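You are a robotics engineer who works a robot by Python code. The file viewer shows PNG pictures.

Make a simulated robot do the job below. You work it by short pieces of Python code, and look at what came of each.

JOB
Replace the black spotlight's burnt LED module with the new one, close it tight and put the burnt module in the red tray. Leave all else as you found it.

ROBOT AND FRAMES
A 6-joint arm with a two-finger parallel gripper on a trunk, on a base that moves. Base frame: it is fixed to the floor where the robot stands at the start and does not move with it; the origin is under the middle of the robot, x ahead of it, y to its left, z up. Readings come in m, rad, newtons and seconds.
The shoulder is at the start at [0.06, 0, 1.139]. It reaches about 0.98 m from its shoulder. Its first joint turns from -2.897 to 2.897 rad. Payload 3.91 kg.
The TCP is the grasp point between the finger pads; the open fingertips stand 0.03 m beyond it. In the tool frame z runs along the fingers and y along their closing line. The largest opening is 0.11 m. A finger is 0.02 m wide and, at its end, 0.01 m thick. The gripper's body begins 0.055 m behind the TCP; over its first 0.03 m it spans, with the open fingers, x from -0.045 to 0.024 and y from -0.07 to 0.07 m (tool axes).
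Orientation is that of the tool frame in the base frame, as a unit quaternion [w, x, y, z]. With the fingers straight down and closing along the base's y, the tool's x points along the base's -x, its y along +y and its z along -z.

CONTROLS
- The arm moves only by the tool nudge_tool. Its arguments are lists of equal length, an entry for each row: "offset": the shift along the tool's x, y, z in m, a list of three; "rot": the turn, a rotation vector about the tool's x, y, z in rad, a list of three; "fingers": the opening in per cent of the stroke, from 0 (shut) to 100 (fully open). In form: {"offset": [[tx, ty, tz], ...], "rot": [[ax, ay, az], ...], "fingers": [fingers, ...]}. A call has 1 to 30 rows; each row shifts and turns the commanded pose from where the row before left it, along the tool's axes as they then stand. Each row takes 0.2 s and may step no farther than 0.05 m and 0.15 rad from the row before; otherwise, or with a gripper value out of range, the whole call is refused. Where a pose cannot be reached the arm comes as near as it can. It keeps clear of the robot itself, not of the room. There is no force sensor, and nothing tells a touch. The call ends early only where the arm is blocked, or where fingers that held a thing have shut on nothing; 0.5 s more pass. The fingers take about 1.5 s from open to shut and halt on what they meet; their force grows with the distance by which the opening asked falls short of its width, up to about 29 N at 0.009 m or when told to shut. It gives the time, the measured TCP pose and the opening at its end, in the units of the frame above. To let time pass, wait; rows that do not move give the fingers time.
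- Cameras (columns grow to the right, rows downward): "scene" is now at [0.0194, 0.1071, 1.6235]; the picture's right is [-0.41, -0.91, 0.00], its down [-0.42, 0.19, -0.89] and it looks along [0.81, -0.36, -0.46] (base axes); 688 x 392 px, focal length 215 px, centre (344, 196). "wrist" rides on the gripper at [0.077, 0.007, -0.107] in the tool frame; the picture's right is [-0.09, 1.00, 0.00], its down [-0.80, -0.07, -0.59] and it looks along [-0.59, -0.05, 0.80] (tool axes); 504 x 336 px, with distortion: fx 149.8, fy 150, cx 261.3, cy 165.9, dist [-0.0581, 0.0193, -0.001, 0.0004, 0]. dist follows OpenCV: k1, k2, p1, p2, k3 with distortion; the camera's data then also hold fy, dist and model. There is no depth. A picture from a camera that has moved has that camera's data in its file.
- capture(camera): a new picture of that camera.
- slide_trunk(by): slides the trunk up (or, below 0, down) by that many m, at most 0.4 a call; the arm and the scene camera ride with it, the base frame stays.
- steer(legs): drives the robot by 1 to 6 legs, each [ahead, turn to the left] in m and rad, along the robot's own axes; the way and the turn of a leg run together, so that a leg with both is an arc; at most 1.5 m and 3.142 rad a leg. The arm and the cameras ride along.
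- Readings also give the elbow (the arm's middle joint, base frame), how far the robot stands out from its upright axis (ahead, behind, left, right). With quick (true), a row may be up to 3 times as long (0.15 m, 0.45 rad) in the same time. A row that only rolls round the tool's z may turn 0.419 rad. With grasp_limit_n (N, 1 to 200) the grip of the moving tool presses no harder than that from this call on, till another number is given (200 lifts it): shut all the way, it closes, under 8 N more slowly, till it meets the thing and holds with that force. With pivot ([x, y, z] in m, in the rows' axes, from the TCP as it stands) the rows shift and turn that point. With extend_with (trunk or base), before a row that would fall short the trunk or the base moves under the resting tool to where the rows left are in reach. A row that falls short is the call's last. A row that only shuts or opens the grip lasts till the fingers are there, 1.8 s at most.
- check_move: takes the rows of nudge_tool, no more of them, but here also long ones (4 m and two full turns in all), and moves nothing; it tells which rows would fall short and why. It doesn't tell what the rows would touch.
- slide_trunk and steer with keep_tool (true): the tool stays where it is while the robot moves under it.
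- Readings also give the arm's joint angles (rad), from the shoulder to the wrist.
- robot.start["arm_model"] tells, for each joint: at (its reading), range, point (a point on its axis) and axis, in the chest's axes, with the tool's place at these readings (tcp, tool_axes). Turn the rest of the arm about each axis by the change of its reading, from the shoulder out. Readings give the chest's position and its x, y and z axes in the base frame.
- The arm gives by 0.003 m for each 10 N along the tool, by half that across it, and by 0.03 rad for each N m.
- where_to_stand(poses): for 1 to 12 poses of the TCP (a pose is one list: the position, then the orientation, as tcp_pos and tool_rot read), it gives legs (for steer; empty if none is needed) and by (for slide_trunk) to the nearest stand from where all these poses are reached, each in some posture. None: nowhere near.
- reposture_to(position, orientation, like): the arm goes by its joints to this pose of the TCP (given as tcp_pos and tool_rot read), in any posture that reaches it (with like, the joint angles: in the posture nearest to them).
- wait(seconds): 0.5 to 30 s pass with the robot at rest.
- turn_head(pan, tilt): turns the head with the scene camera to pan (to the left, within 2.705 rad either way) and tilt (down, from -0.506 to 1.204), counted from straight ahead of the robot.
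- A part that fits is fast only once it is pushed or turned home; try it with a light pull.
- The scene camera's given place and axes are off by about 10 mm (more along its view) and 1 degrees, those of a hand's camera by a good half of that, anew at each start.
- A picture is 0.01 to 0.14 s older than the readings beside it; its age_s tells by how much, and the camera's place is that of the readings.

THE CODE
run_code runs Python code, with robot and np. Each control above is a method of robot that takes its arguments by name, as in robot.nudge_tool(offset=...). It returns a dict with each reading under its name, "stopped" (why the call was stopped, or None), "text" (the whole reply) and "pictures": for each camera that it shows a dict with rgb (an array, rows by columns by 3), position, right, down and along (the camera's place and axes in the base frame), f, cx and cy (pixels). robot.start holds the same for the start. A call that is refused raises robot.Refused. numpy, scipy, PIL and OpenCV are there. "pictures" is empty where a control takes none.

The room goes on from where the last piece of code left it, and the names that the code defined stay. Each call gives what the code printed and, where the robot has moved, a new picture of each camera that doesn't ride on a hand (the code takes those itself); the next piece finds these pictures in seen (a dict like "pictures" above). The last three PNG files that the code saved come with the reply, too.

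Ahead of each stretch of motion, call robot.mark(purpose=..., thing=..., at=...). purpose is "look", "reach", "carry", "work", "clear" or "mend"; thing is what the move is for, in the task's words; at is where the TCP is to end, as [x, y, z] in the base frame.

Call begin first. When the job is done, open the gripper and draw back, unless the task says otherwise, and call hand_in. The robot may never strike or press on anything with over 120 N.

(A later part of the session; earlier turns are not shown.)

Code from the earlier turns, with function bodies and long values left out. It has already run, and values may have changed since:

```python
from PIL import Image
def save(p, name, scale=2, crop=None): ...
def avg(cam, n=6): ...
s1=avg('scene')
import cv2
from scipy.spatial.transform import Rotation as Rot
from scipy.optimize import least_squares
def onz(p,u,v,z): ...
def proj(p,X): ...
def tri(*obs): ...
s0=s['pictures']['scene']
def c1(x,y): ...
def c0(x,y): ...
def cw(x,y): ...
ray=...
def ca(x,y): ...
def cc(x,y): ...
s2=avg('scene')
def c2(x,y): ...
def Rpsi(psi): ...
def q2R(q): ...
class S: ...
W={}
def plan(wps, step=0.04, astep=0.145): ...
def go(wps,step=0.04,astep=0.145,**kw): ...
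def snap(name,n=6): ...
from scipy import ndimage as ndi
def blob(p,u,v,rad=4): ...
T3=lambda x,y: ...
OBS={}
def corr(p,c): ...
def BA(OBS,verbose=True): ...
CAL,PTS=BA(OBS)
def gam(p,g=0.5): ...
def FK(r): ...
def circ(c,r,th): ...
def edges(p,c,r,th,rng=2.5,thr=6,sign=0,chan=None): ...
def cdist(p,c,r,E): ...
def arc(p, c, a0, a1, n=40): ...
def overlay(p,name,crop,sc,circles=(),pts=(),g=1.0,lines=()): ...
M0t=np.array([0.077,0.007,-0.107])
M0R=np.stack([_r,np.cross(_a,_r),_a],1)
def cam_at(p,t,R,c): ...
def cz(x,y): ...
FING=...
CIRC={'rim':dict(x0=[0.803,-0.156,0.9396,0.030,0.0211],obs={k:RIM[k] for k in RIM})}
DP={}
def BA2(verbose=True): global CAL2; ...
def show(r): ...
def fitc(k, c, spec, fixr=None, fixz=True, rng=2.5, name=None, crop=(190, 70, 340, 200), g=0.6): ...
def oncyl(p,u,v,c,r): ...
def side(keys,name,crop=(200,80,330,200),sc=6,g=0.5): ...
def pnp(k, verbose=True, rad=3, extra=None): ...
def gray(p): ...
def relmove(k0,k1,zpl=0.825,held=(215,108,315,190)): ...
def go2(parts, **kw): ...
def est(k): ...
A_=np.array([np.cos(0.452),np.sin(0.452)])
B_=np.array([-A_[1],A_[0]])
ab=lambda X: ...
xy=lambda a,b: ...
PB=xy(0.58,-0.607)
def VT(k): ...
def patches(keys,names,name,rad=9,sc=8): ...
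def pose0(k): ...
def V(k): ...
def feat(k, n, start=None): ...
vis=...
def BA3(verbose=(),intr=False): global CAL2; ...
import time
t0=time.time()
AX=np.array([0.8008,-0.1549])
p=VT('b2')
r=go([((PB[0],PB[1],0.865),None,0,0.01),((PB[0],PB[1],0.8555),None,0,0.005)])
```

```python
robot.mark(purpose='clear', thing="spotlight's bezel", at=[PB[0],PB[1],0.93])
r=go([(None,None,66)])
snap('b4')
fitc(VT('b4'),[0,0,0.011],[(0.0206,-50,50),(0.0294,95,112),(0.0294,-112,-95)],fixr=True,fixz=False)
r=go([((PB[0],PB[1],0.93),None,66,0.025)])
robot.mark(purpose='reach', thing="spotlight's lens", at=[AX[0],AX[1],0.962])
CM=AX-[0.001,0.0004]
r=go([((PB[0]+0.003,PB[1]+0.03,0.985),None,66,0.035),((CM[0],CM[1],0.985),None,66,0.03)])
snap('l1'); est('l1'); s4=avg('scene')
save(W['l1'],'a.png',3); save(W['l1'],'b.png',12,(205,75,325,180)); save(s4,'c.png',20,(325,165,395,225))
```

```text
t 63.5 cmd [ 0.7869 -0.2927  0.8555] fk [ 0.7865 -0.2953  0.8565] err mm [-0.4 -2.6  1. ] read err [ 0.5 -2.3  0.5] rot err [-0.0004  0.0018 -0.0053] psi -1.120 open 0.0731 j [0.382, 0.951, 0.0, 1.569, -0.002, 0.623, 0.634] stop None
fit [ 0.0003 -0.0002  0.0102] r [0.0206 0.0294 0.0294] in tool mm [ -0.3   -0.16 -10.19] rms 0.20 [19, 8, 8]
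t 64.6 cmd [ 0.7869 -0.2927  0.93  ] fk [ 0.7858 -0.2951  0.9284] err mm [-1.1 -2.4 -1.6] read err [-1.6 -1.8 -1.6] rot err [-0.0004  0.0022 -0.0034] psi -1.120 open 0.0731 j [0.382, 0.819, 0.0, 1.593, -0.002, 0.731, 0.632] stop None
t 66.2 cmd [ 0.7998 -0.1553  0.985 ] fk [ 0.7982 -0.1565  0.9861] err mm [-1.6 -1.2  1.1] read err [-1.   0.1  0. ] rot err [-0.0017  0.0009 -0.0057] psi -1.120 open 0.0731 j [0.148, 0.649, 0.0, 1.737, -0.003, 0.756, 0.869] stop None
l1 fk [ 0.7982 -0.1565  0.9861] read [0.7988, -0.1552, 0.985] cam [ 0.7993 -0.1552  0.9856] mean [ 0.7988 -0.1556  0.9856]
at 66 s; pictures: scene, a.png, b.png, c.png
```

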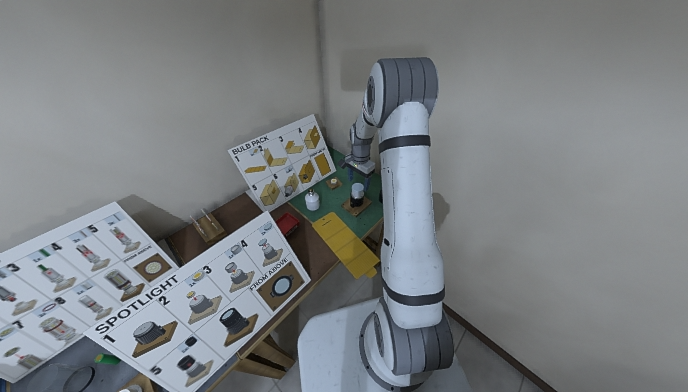

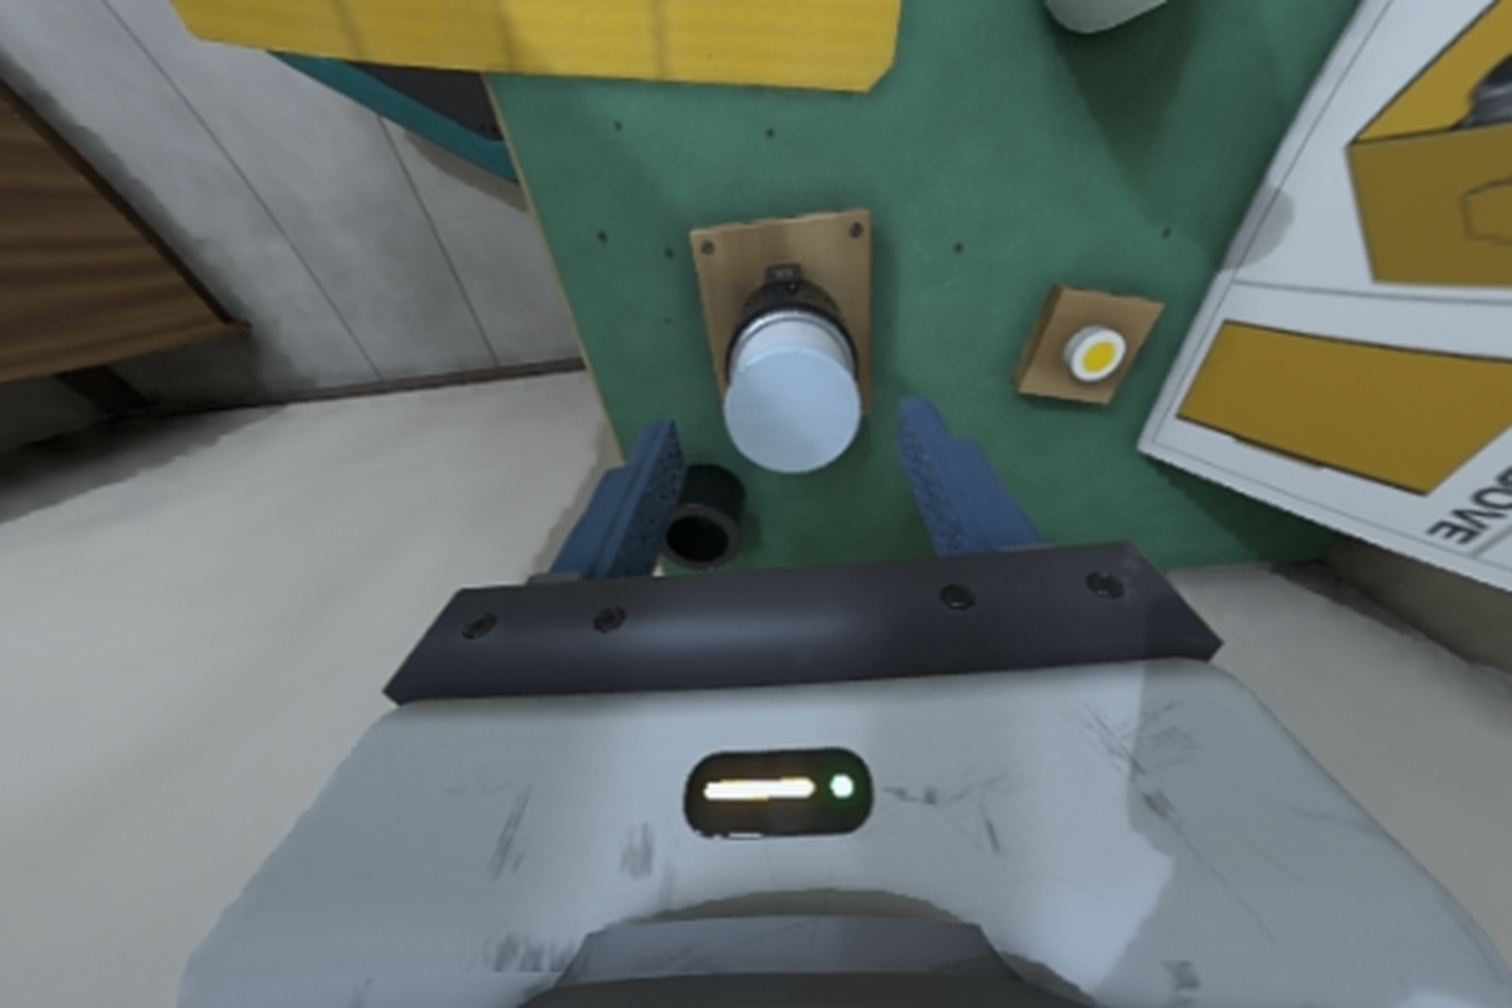

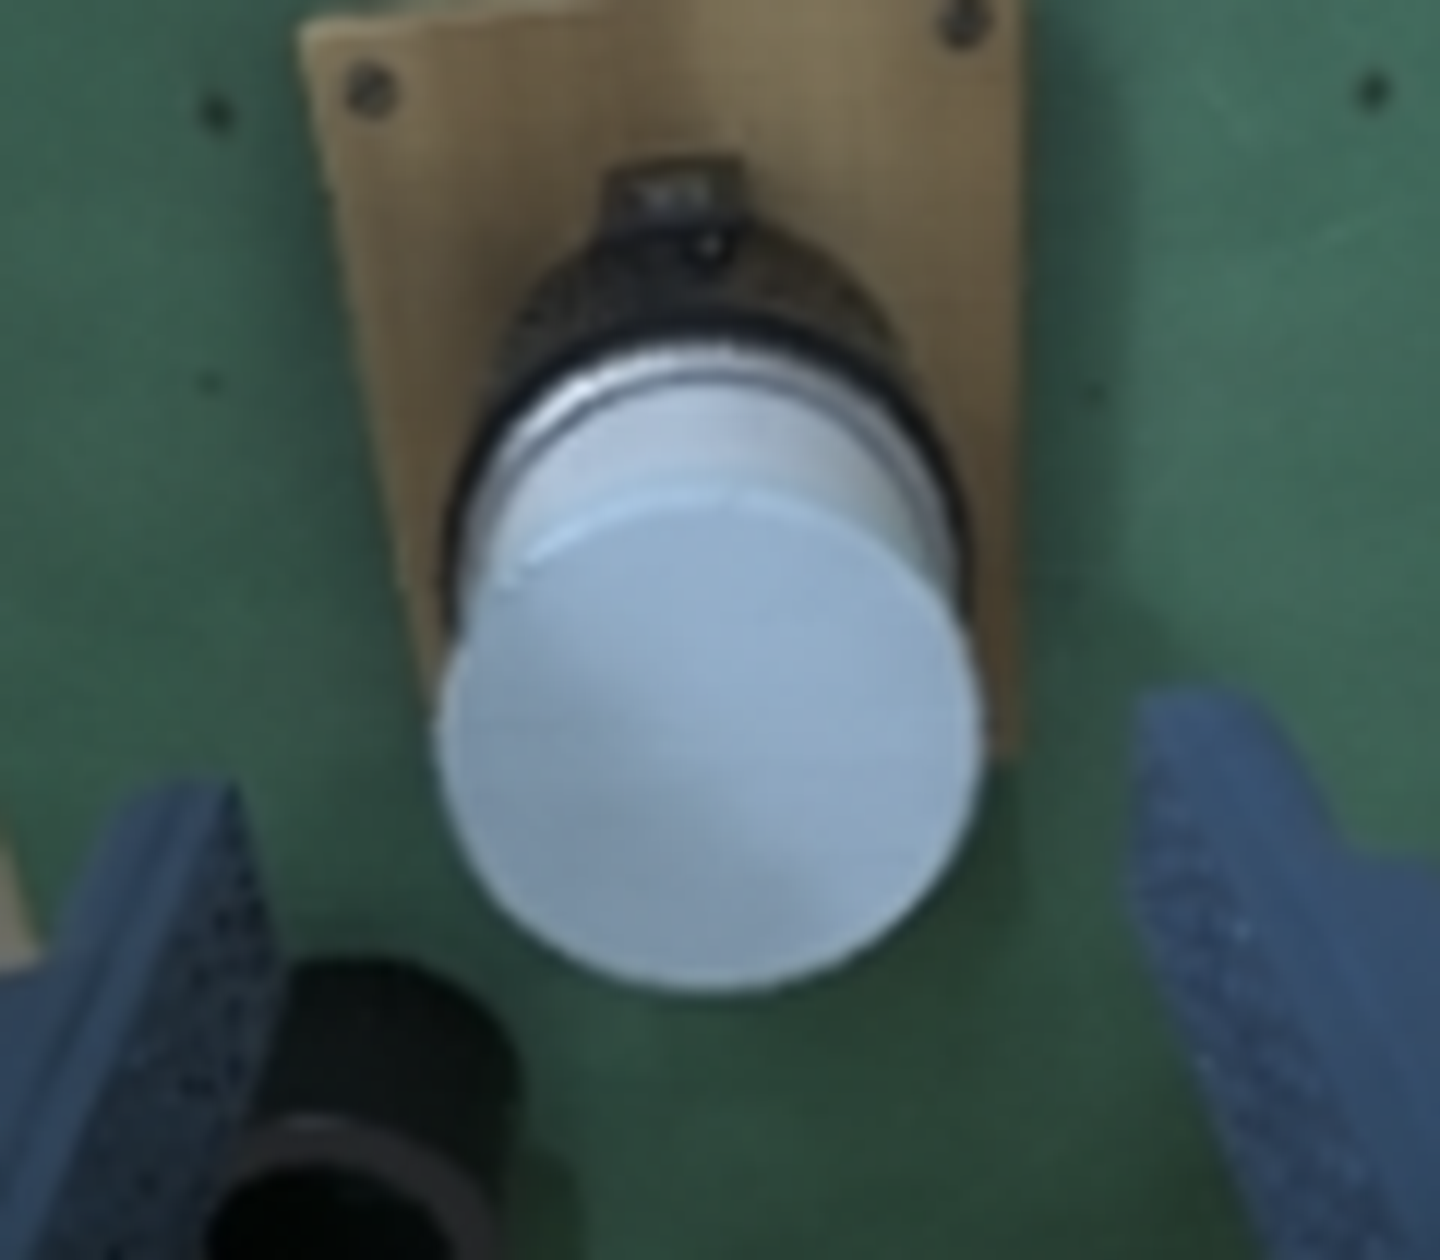

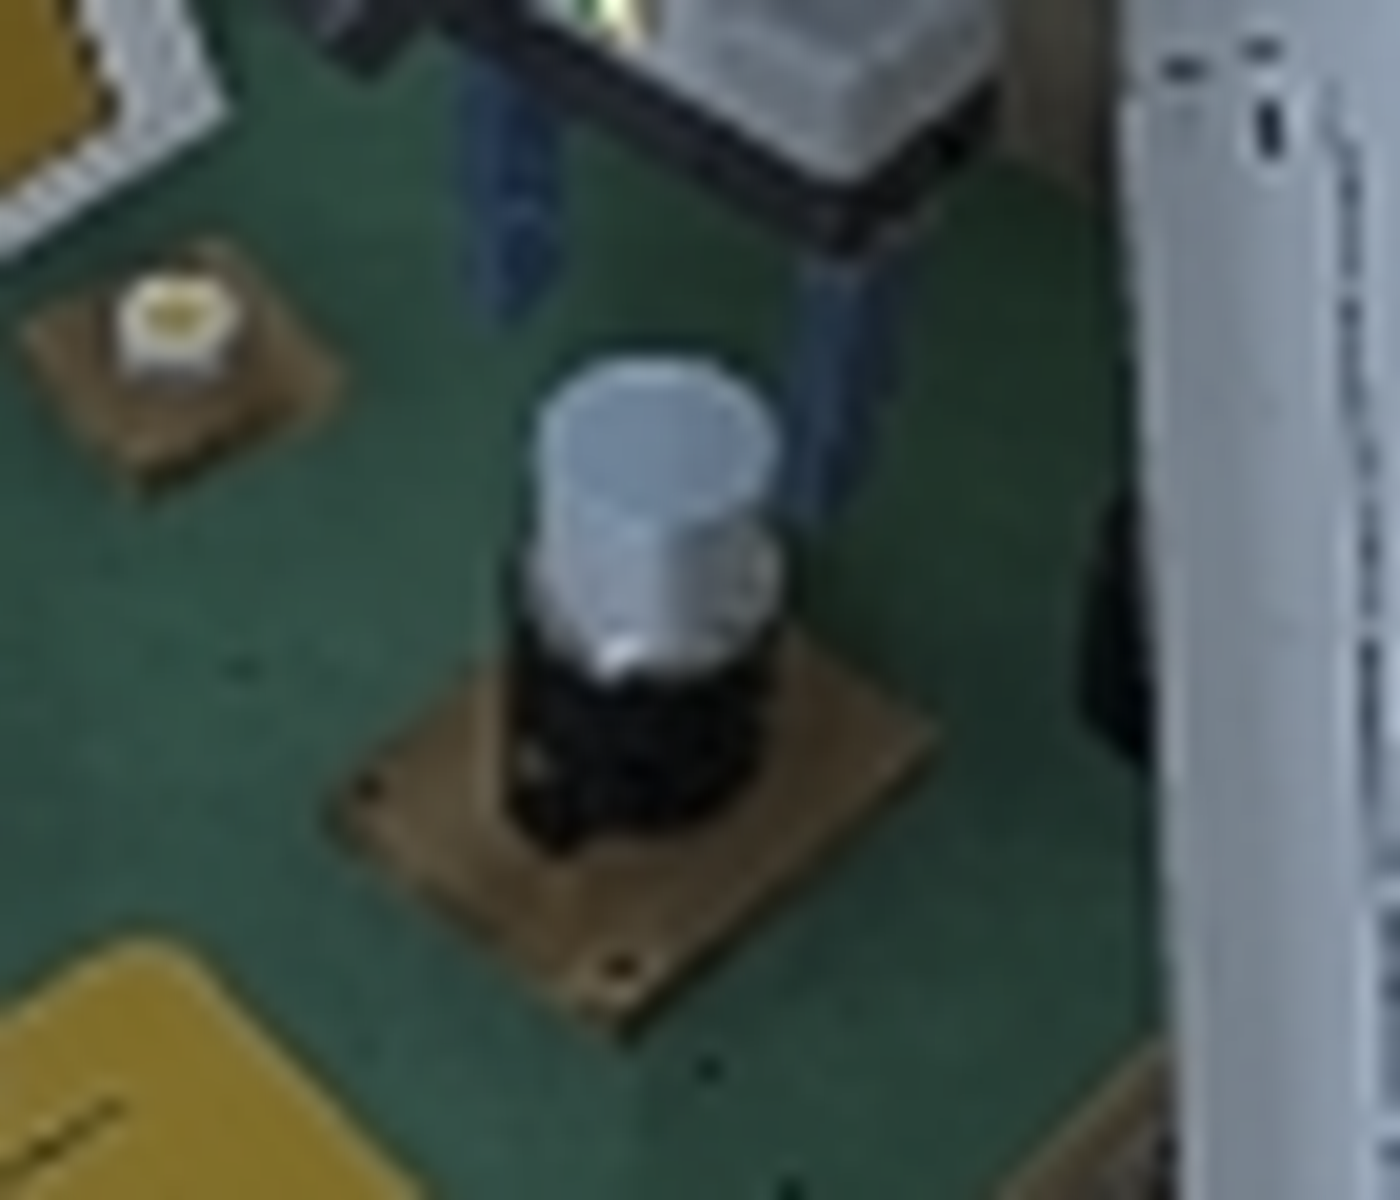

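```python
def visible(k,hide=''):
    p=V(k); out=[]
    for n,X in PTS.items():
        if n in hide.split() or (X-p['position'])@p['along']<0.03: continue
        uv=proj(p,circ(X,0.0055 if n[0]!='h' else 0.008,np.linspace(0,2*np.pi,17)[:-1]))
        if uv.min()<1 or uv[:,0].max()>502 or uv[:,1].max()>186: continue
        P=p['rgb'][np.round(uv[:,1]).astype(int),np.round(uv[:,0]).astype(int)].astype(float)
        if n[0]=='d': ok=((P[:,1]-P[:,0])>8).all() and ((P[:,1]-P[:,2])>3).all() and P[:,1].std()<6
        else: ok=((P[:,0]-P[:,2])/(P[:,0]+1)>0.17).all() and (P[:,0]>P[:,1]).all()
        if ok: out.append(n)
    return out
def loc(k,hide='',add=True):
    t0,R_=pose0(k); ns=visible(k,hide)
    for it in range(2):
        obs={n:feat(k,n) for n in ns}
        if not ns: break
        X=np.array([PTS[n] for n in ns]); U=np.array([obs[n] for n in ns]); sg=np.array([[0.12 if n[0]=='d' else 0.25] for n in ns])
        res=lambda a:np.r_[((proj(cam_at(W[k],t0+a[:3],Rot.from_rotvec(a[3:]).as_matrix()@R_,CAL2),X)-U)/sg).ravel(),a[:3]/0.0007,a[3:]/0.001]
        DP[k]=least_squares(res,np.zeros(6),loss='soft_l1',f_scale=1.5,x_scale=.001).x
    p=V(k); rs={n:round(float(np.linalg.norm(proj(p,PTS[n])[0]-obs[n])),2) for n in ns}
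    if add:
        for n in ns:
            if rs[n]<0.5: OBS[n][k]=obs[n]
    print(k,'tcp',p['t'],'t-cmd mm',np.round((p['t']-W[k]['cmd'][0])*1000,1),'rot err',Rot.from_matrix(p['R']@Rpsi(W[k]['cmd'][1]).T).as_rotvec(),'dp',np.round(DP.get(k,np.zeros(6))*1000,1),rs)
    return p
p=loc('l1')
CR=(205,75,325,180)
for z in (0.938,0.940,0.942):
    fitc('l1',[*AX,z],[(0.0245,80,280)])
for z in (0.904,0.907,0.910):
    fitc('l1',[*AX,z],[(0.0245,-65,65)],rng=1)
for z in (0.893,0.896,0.899):
    fitc('l1',[*AX,z],[(0.027,-70,70)],rng=1.2)
overlay(p,'a.png',CR,12,[(np.r_[AX,0.940],0.0245),(np.r_[AX,0.934],0.0245),(np.r_[AX,0.905],0.0245),(np.r_[AX,0.8955],0.027)])
save(W['b1'],'b.png',20,(228,80,300,130))
```

```text
l1 tcp [ 0.7988 -0.155   0.9854] t-cmd mm [-1.   0.3  0.4] rot err [-0.0028  0.001  -0.0046] dp [ 0.   0.6 -0.2  0.1 -0.   0.5] {'d1': 0.02, 'd2': 0.07, 'd3': 0.04, 'd4': 0.09, 'd5': 0.09, 's1': 0.15, 's2': 0.21}
fit [ 0.8012 -0.1559  0.938 ] r [0.0251] in tool mm [-1.67  1.85 47.37] rms 0.10 [40]
fit [ 0.8008 -0.1549  0.94  ] r [0.0248] in tool mm [-0.66  1.92 45.37] rms 0.10 [40]
fit [ 0.8004 -0.1541  0.942 ] r [0.0245] in tool mm [ 0.28  1.96 43.37] rms 0.10 [40]
fit [ 0.8008 -0.1547  0.904 ] r [0.0237] in tool mm [-0.38  2.1  81.37] rms 0.09 [26]
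fit [ 0.8004 -0.1536  0.907 ] r [0.0234] in tool mm [ 0.77  2.18 78.36] rms 0.08 [26]
fit [ 0.7999 -0.1525  0.91  ] r [0.0229] in tool mm [ 1.99  2.22 75.36] rms 0.08 [26]
fit [ 0.8022 -0.158   0.893 ] r [0.0285] in tool mm [-3.94  1.94 92.38] rms 0.12 [28]
fit [ 0.8018 -0.1569  0.896 ] r [0.0281] in tool mm [-2.76  2.02 89.37] rms 0.12 [28]
fit [ 0.8013 -0.1558  0.899 ] r [0.0276] in tool mm [-1.56  2.08 86.37] rms 0.12 [28]
at 66 s; pictures: a.png, b.png
```

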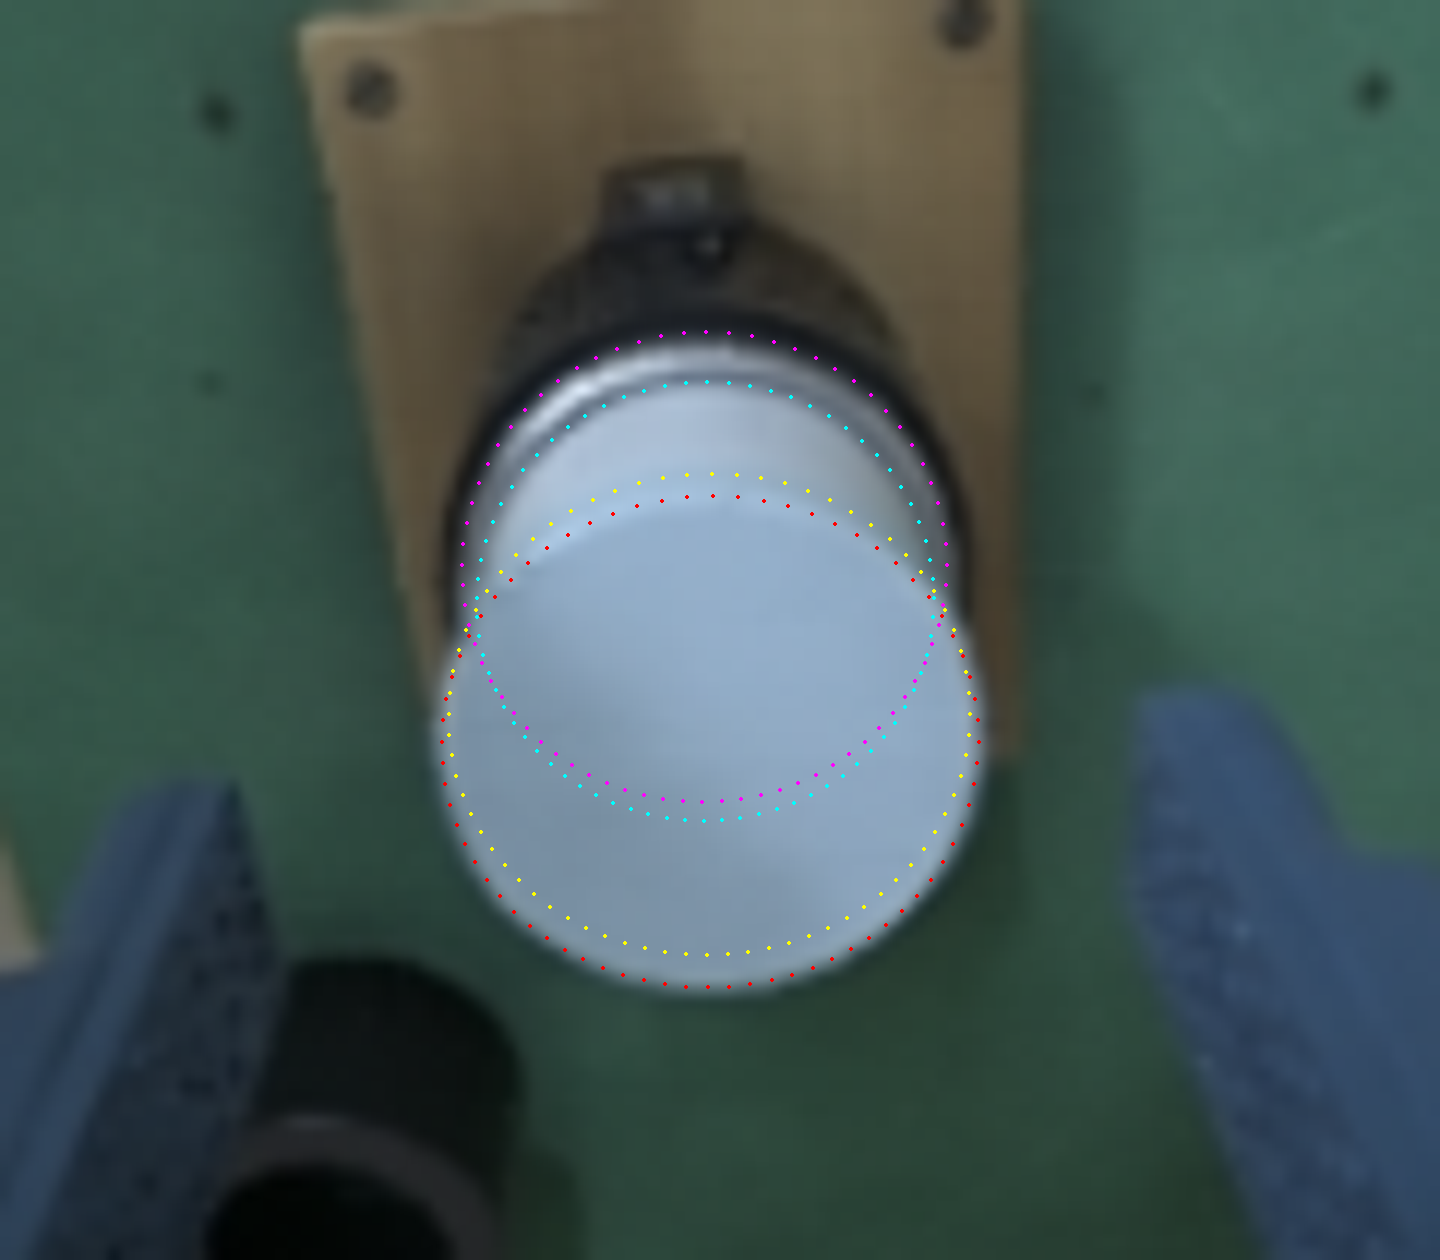

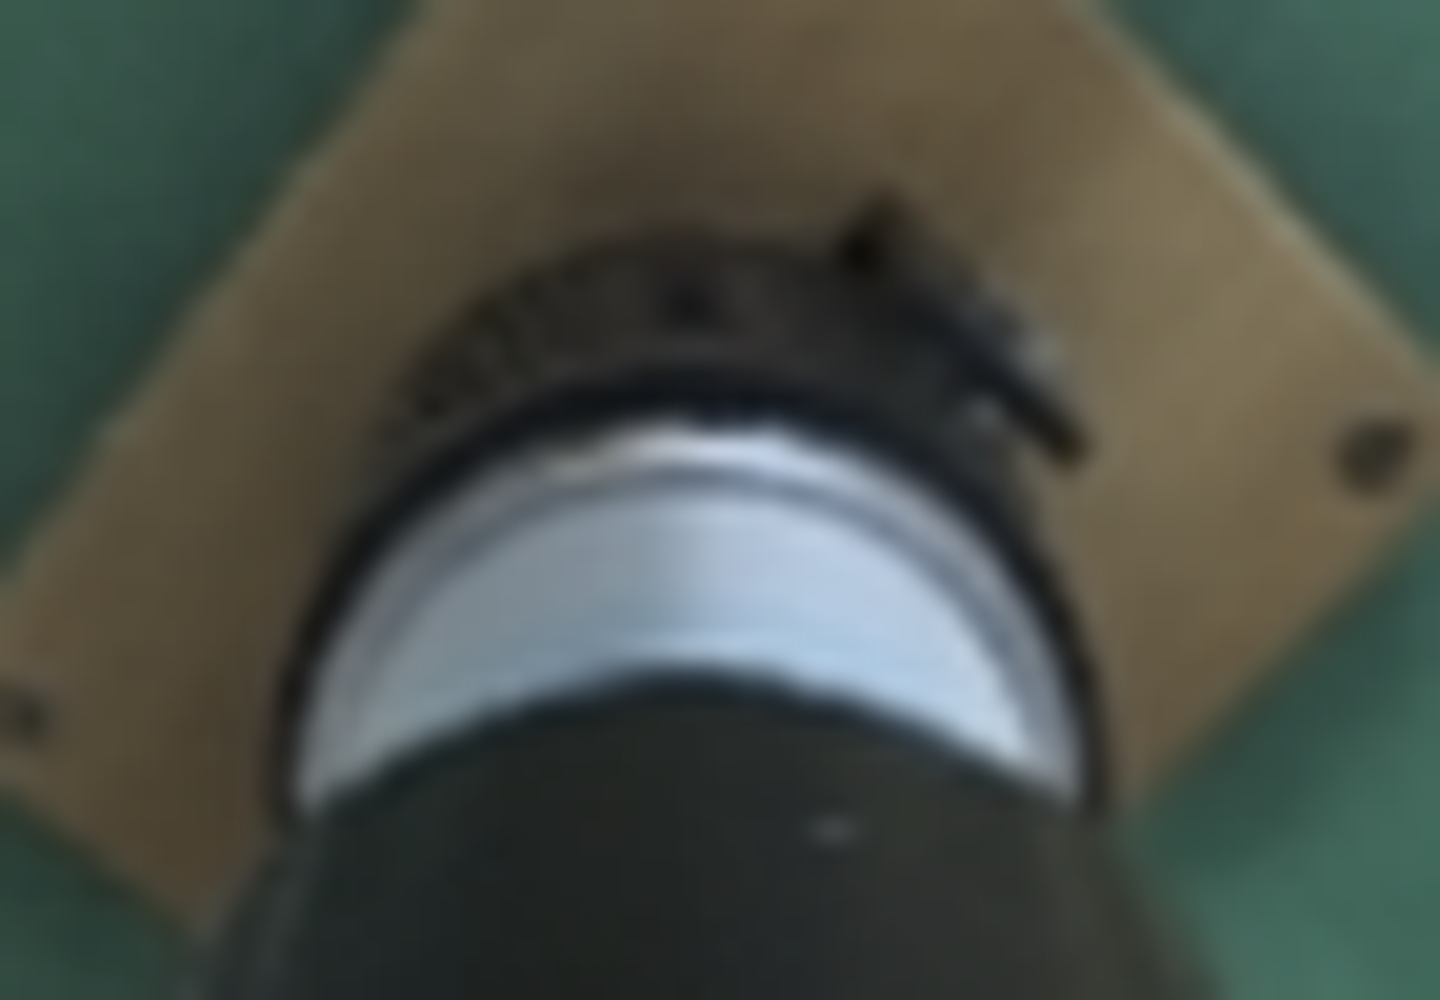

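```python
def rect(p,O,U,Vv,w,h,res):
    xs,ys=np.meshgrid(np.arange(w)*res,np.arange(h)*res); X=O+xs[...,None]*U+ys[...,None]*Vv
    uv=proj(p,X.reshape(-1,3)).reshape(h,w,2).astype(np.float32)
    return cv2.remap(p['rgb'],uv[...,0],uv[...,1],cv2.INTER_LANCZOS4)
W['w0']['cmd']=(np.array(robot.start['tcp_pos']),0)
p0=V('w0')
# homography from the four corners of the 'from above' picture, on undistorted rays
def norm(p,u,v):
    o,d=ray(p,u,v); return [d@p['right']/(d@p['along']),d@p['down']/(d@p['along'])]
def cb(x,y): return 80+x/7-.5,200+y/7-.5
Hs1=cv2.getPerspectiveTransform(np.float32([[0,0],[2000,0],[2000,1400],[0,1400]]),np.float32([ca(85,145),ca(1362,62),ca(1330,878),ca(203,975)]))
R1=cv2.warpPerspective(s1['rgb'],Hs1,(2000,1400),flags=cv2.INTER_LANCZOS4|cv2.WARP_INVERSE_MAP)
fa=cv2.perspectiveTransform(np.float32([[ca(938,618),ca(1290,597),ca(1277,847),ca(945,875)]]),np.linalg.inv(Hs1))[0]; print(fa)
Hs2,_=cv2.findHomography(np.float32([[0,0],[2000,0],[2000,1400],*fa]),np.float32([cb(15,930),cb(1318,73),cb(1619,562),cb(1233,632),cb(1477,425),cb(1574,573),cb(1355,783)]))
R2=cv2.warpPerspective(s2['rgb'],Hs2,(2000,1400),flags=cv2.INTER_LANCZOS4|cv2.WARP_INVERSE_MAP)
Image.fromarray(R2[100:800]).save('a.png')
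U=np.r_[-B_,0]; Vv=np.r_[-A_*0.5,-0.866]; O=np.array([0.6686,0.1936,1.0844])-U*0.22
Image.fromarray(rect(p0,O,U,Vv,1200,1200,0.0002)).save('b.png')
Hs0,_=cv2.findHomography(np.float32([[0,0],[2000,0],[2000,1400],*fa]),np.float32([c0(197,822),c0(973,375),c0(1121,675),c0(888,697),c0(1043,579),c0(1092,667),c0(951,815)]))
R0i=cv2.warpPerspective(s0['rgb'],Hs0,(2000,1400),flags=cv2.INTER_LANCZOS4|cv2.WARP_INVERSE_MAP)
Image.fromarray(R0i[100:800]).save('c.png')
```

```text
[[1302.8914  859.6876]
 [1910.6741  871.4857]
 [1901.3436 1331.3243]
 [1305.1941 1330.8109]]
at 66 s; pictures: a.png, b.png, c.png
```

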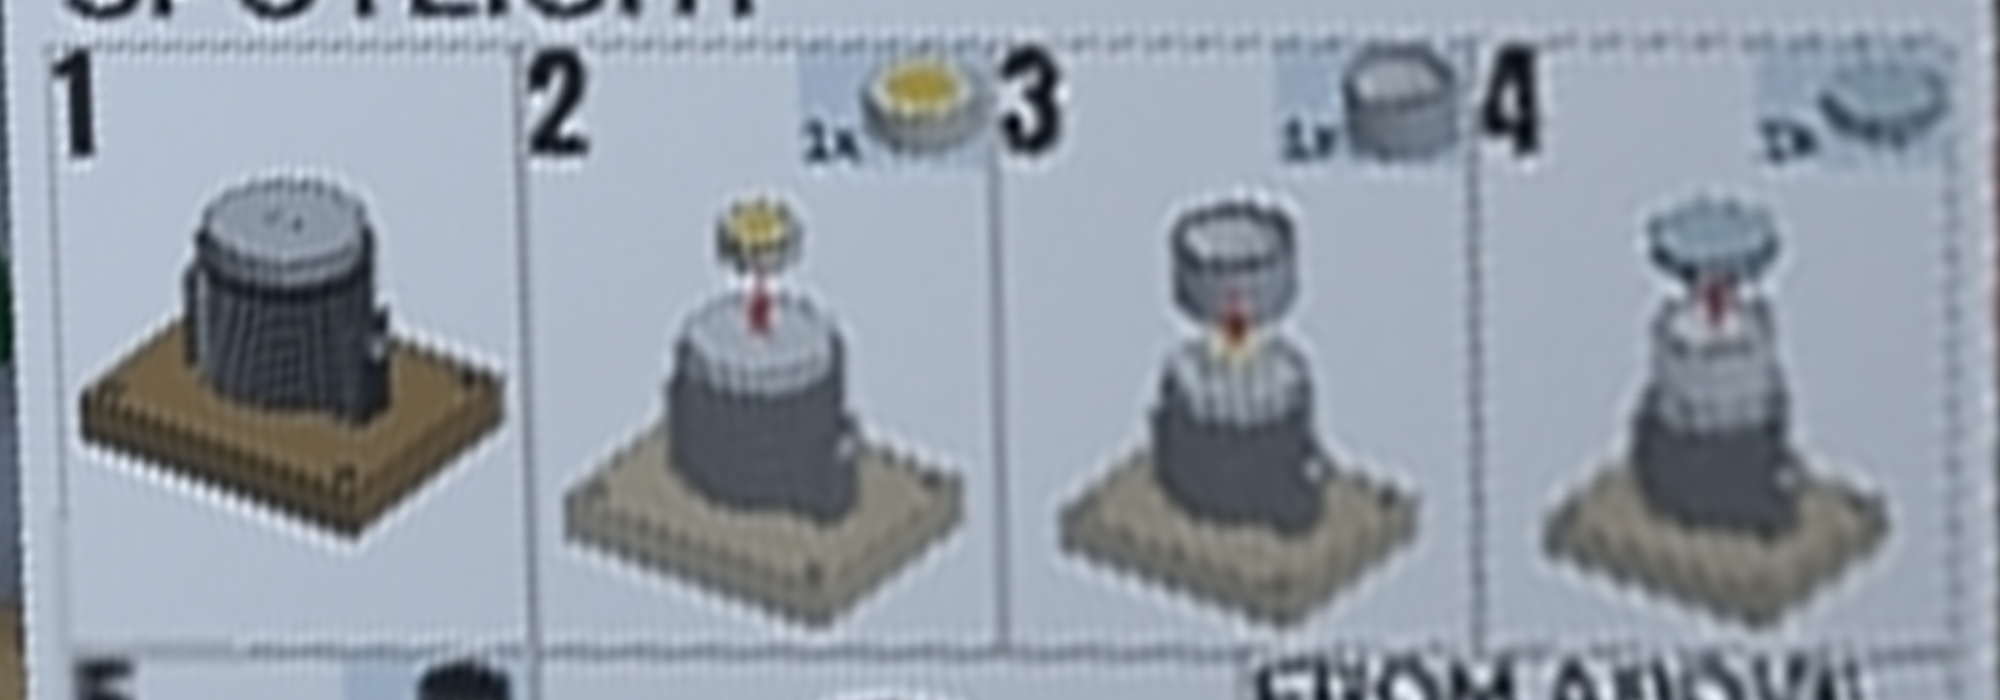

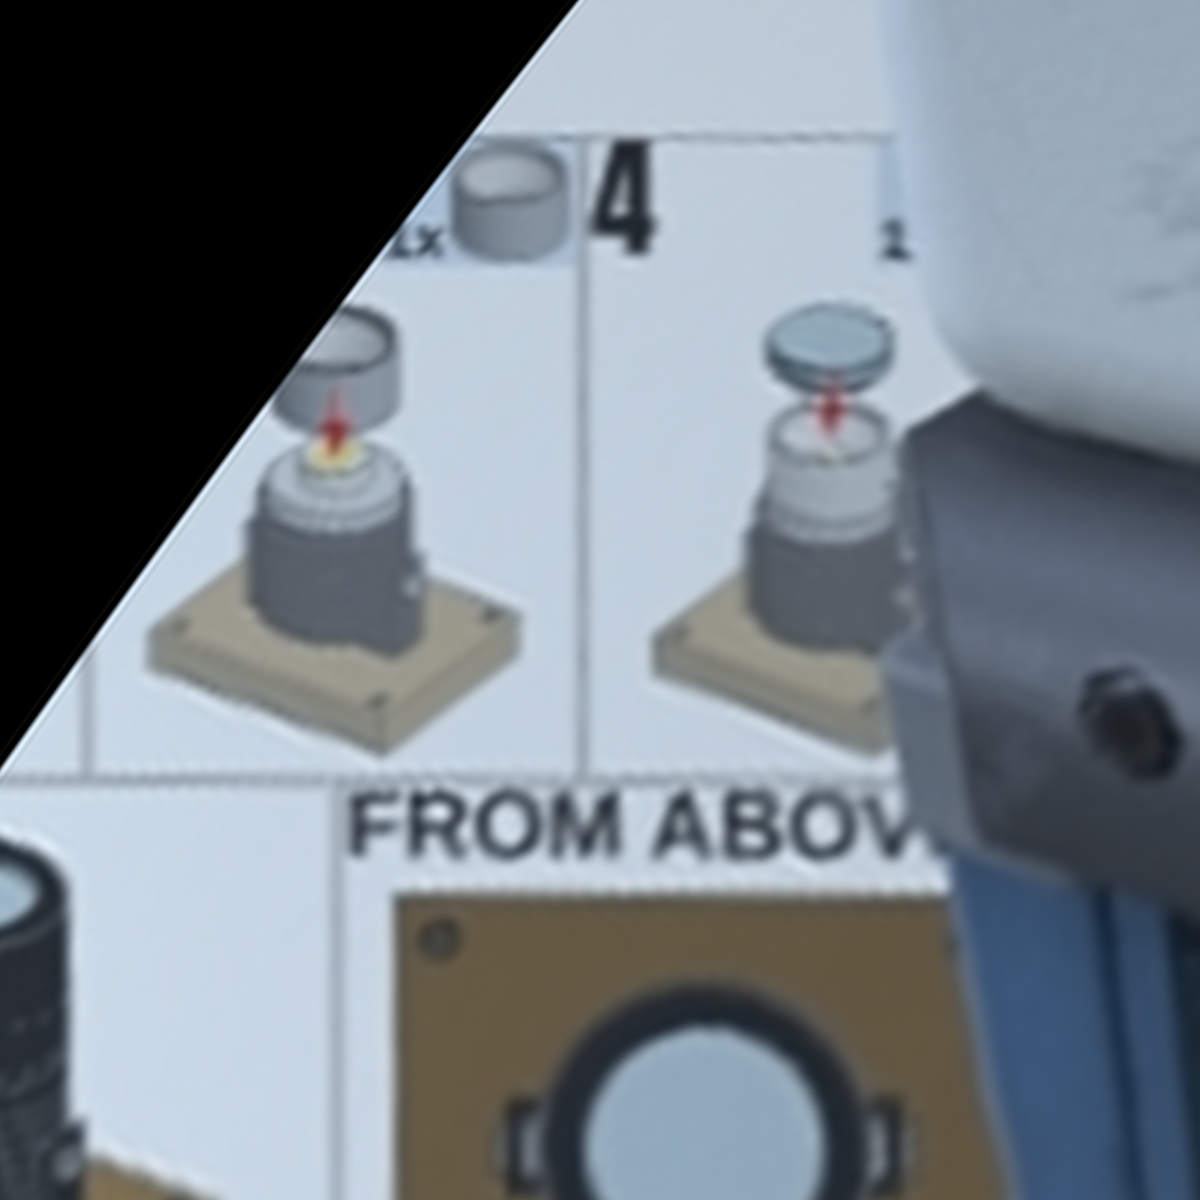

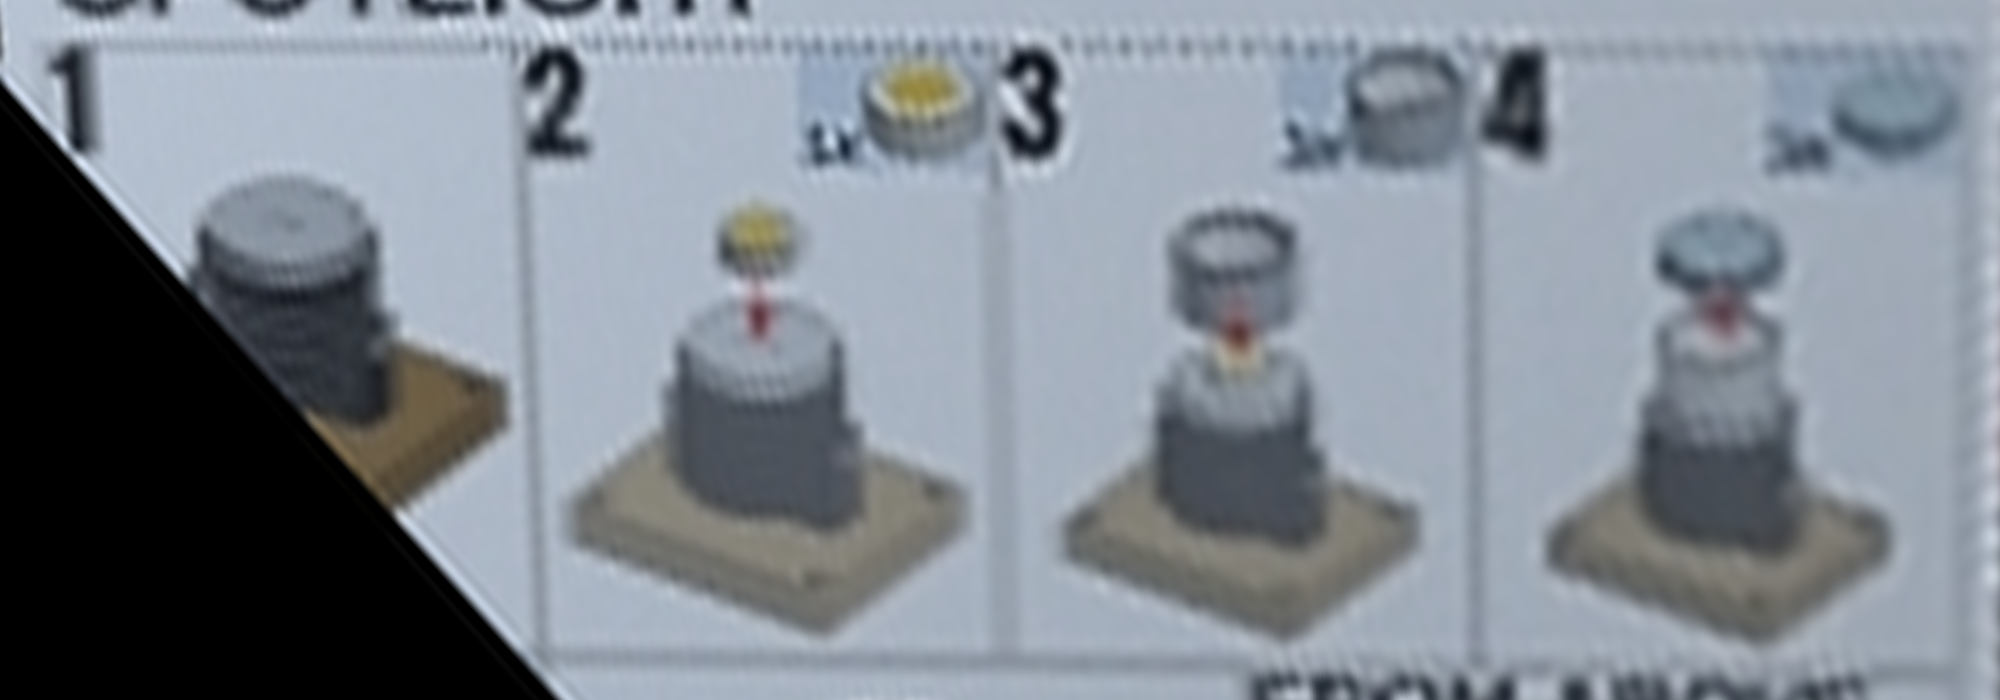

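```python
r=go([((0.8008,-0.1552,0.9625),None,56,0.012)])
snap('l2'); p=loc('l2')
LENS=[(0.0248,85,275)]
c,rs,Es=fitc('l2',[*AX,0.940],LENS,name='a.png',crop=CR,g=1)
```

```text
t 66.9 cmd [ 0.8008 -0.1552  0.9625] fk [ 0.7989 -0.1565  0.9632] err mm [-1.9 -1.3  0.7] read err [-1.5 -0.7  1.1] rot err [-0.0015  0.002  -0.0037] psi -1.120 open 0.0613 j [0.148, 0.689, 0.0, 1.74, -0.003, 0.714, 0.867] stop None
l2 tcp [ 0.799  -0.1554  0.963 ] t-cmd mm [-1.8 -0.2  0.5] rot err [-0.0017  0.0019 -0.0039] dp [-0.4  0.6 -0.   0.2  0.2  0.2] {'d1': 0.03, 'd2': 0.07, 'd3': 0.08, 'd4': 0.1, 'd5': 0.04, 's1': 0.06, 's2': 0.05}
fit [ 0.8009 -0.1553  0.94  ] r [0.0246] in tool mm [-0.69  1.77 23.04] rms 0.09 [38]
at 67 s; pictures: scene, a.png
```

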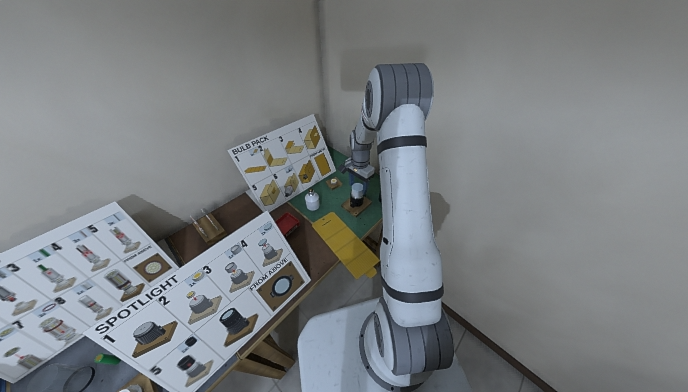

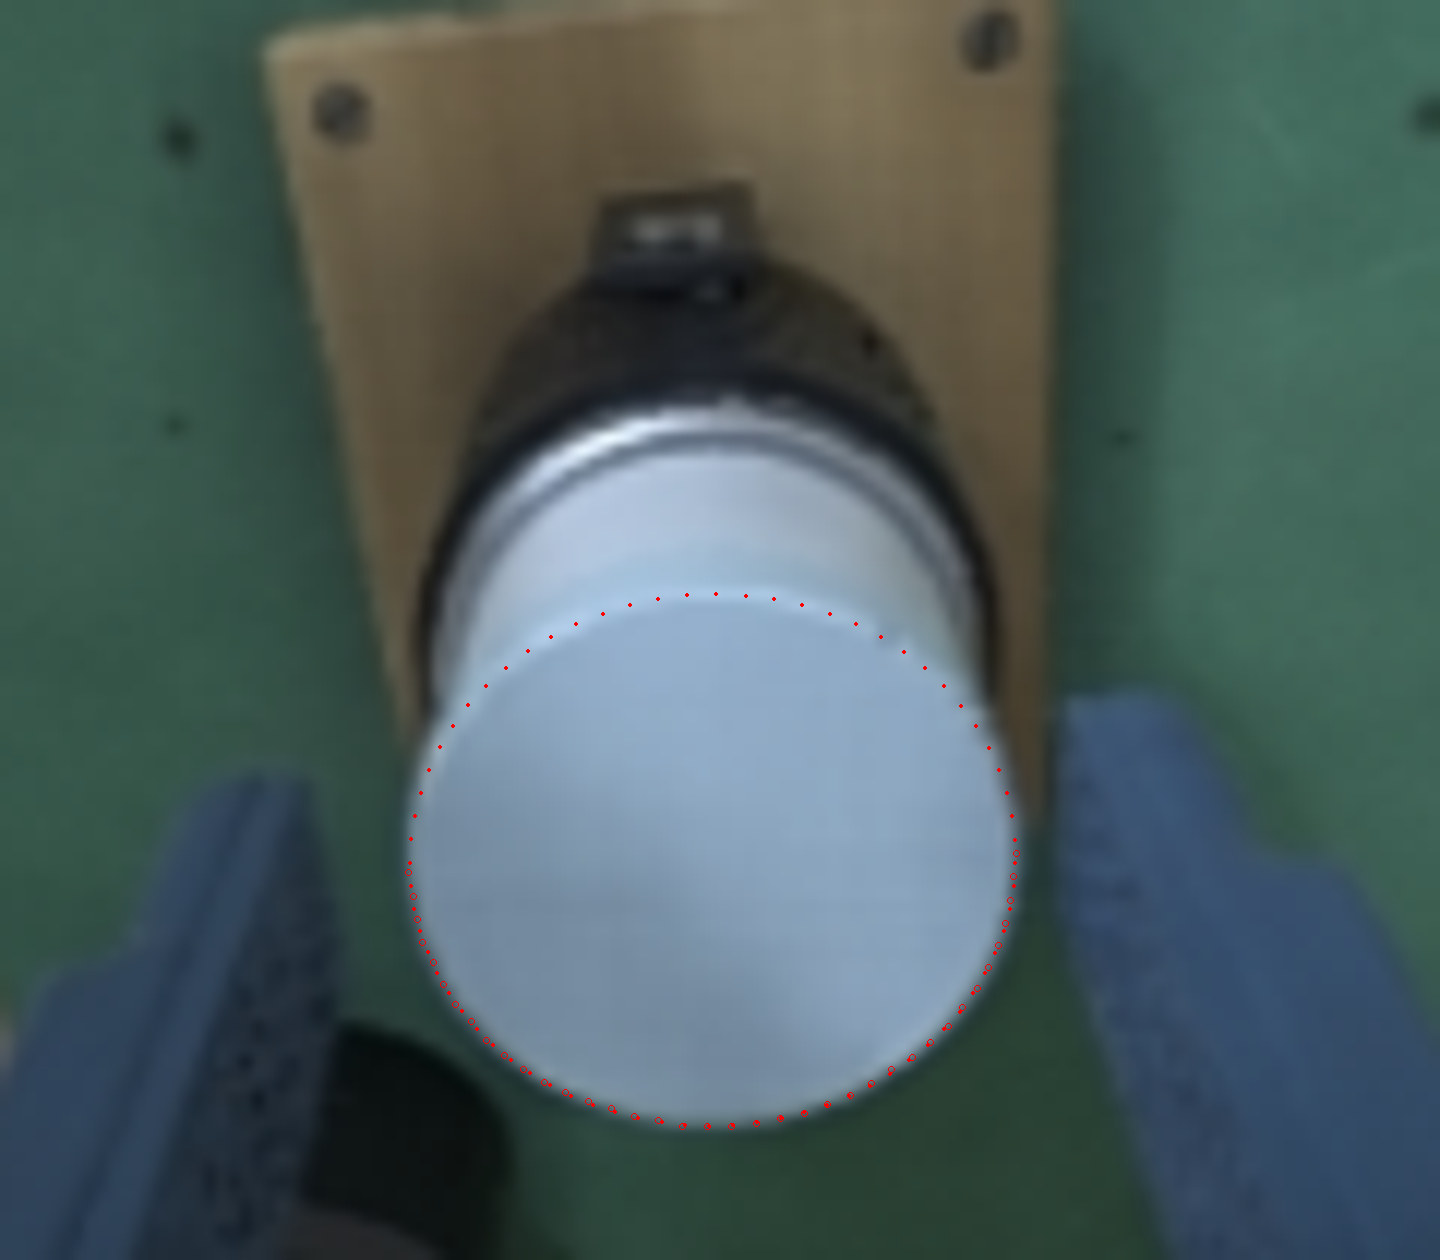

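```python
r=go([((0.8027,-0.1549,0.962),None,56),(None,None,0)],grasp_limit_n=16)
snap('l3'); p=loc('l3')
c,rs,Es=fitc('l3',[*AX,0.940],[(0.0246,115,245)],fixr=True)
```

```text
t 68.3 cmd [ 0.8027 -0.1549  0.962 ] fk [ 0.802  -0.1567  0.9631] err mm [-0.7 -1.8  1.1] read err [-0.1 -0.8  0.4] rot err [-0.0013  0.0029 -0.0047] psi -1.120 open 0.0486 j [0.147, 0.695, 0.0, 1.728, -0.003, 0.721, 0.869] stop None
l3 tcp [ 0.8026 -0.1551  0.9626] t-cmd mm [-0.1 -0.2  0.6] rot err [-0.0021  0.003  -0.004 ] dp [ 0.3  0.7 -0.   0.1 -0.1 -0. ] {'d1': 0.06, 'd2': 0.06, 'd3': 0.06, 'd4': 0.12, 'd5': 0.02, 's1': 0.11, 's2': 0.15}
fit [ 0.8024 -0.1544  0.94  ] r [0.0246] in tool mm [ 0.66  0.2  22.59] rms 0.11 [26]
at 68 s; pictures: scene
```

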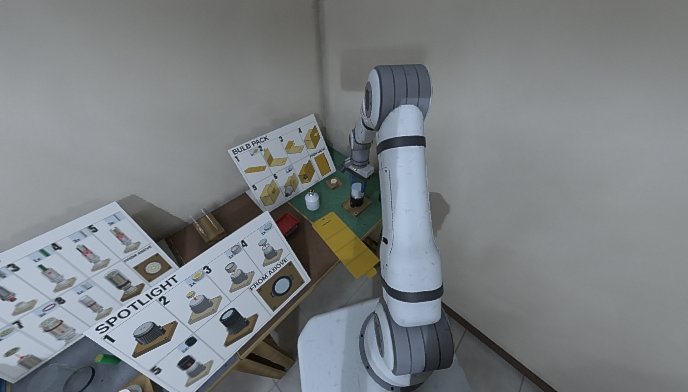

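```python
PL=xy(0.70,-0.615); print(PL)
robot.mark(purpose='carry', thing="spotlight's lens, set aside on the mat", at=[PL[0],PL[1],0.855])
r=go([((0.8020,-0.1549,0.992),None,0,0.006)])
snap('l4'); p=loc('l4'); s5=avg('scene')
c,rs,Es=fitc(VT('l4'),[0,0,-0.0226],[(0.0246,115,245)],fixr=True)
side(['l3','l4'],'a.png',crop=CR,sc=7,g=1); save(s5,'c.png',20,(325,160,395,225))
```

```text
[ 0.8983 -0.2475]
t 69.9 cmd [ 0.802  -0.1549  0.992 ] fk [ 0.8022 -0.1568  0.9929] err mm [ 0.2 -1.9  0.9] read err [ 0.  -0.2  1.3] rot err [-0.0017  0.0019 -0.0048] psi -1.120 open 0.0486 j [0.147, 0.646, 0.0, 1.719, -0.003, 0.778, 0.869] stop None
l4 tcp [ 0.8026 -0.155   0.9928] t-cmd mm [ 0.6 -0.1  0.8] rot err [-0.0019  0.0022 -0.004 ] dp [-0.1  0.3  0.   0.1  0.1  0.3] {'d1': 0.04, 'd2': 0.06, 'd3': 0.06, 'd4': 0.07, 'd5': 0.1, 's1': 0.05, 's2': 0.15}
fit [-0.0007  0.0002 -0.0226] r [0.0246] in tool mm [ 0.65  0.18 22.6 ] rms 0.08 [26]
at 70 s; pictures: scene, a.png, c.png
```

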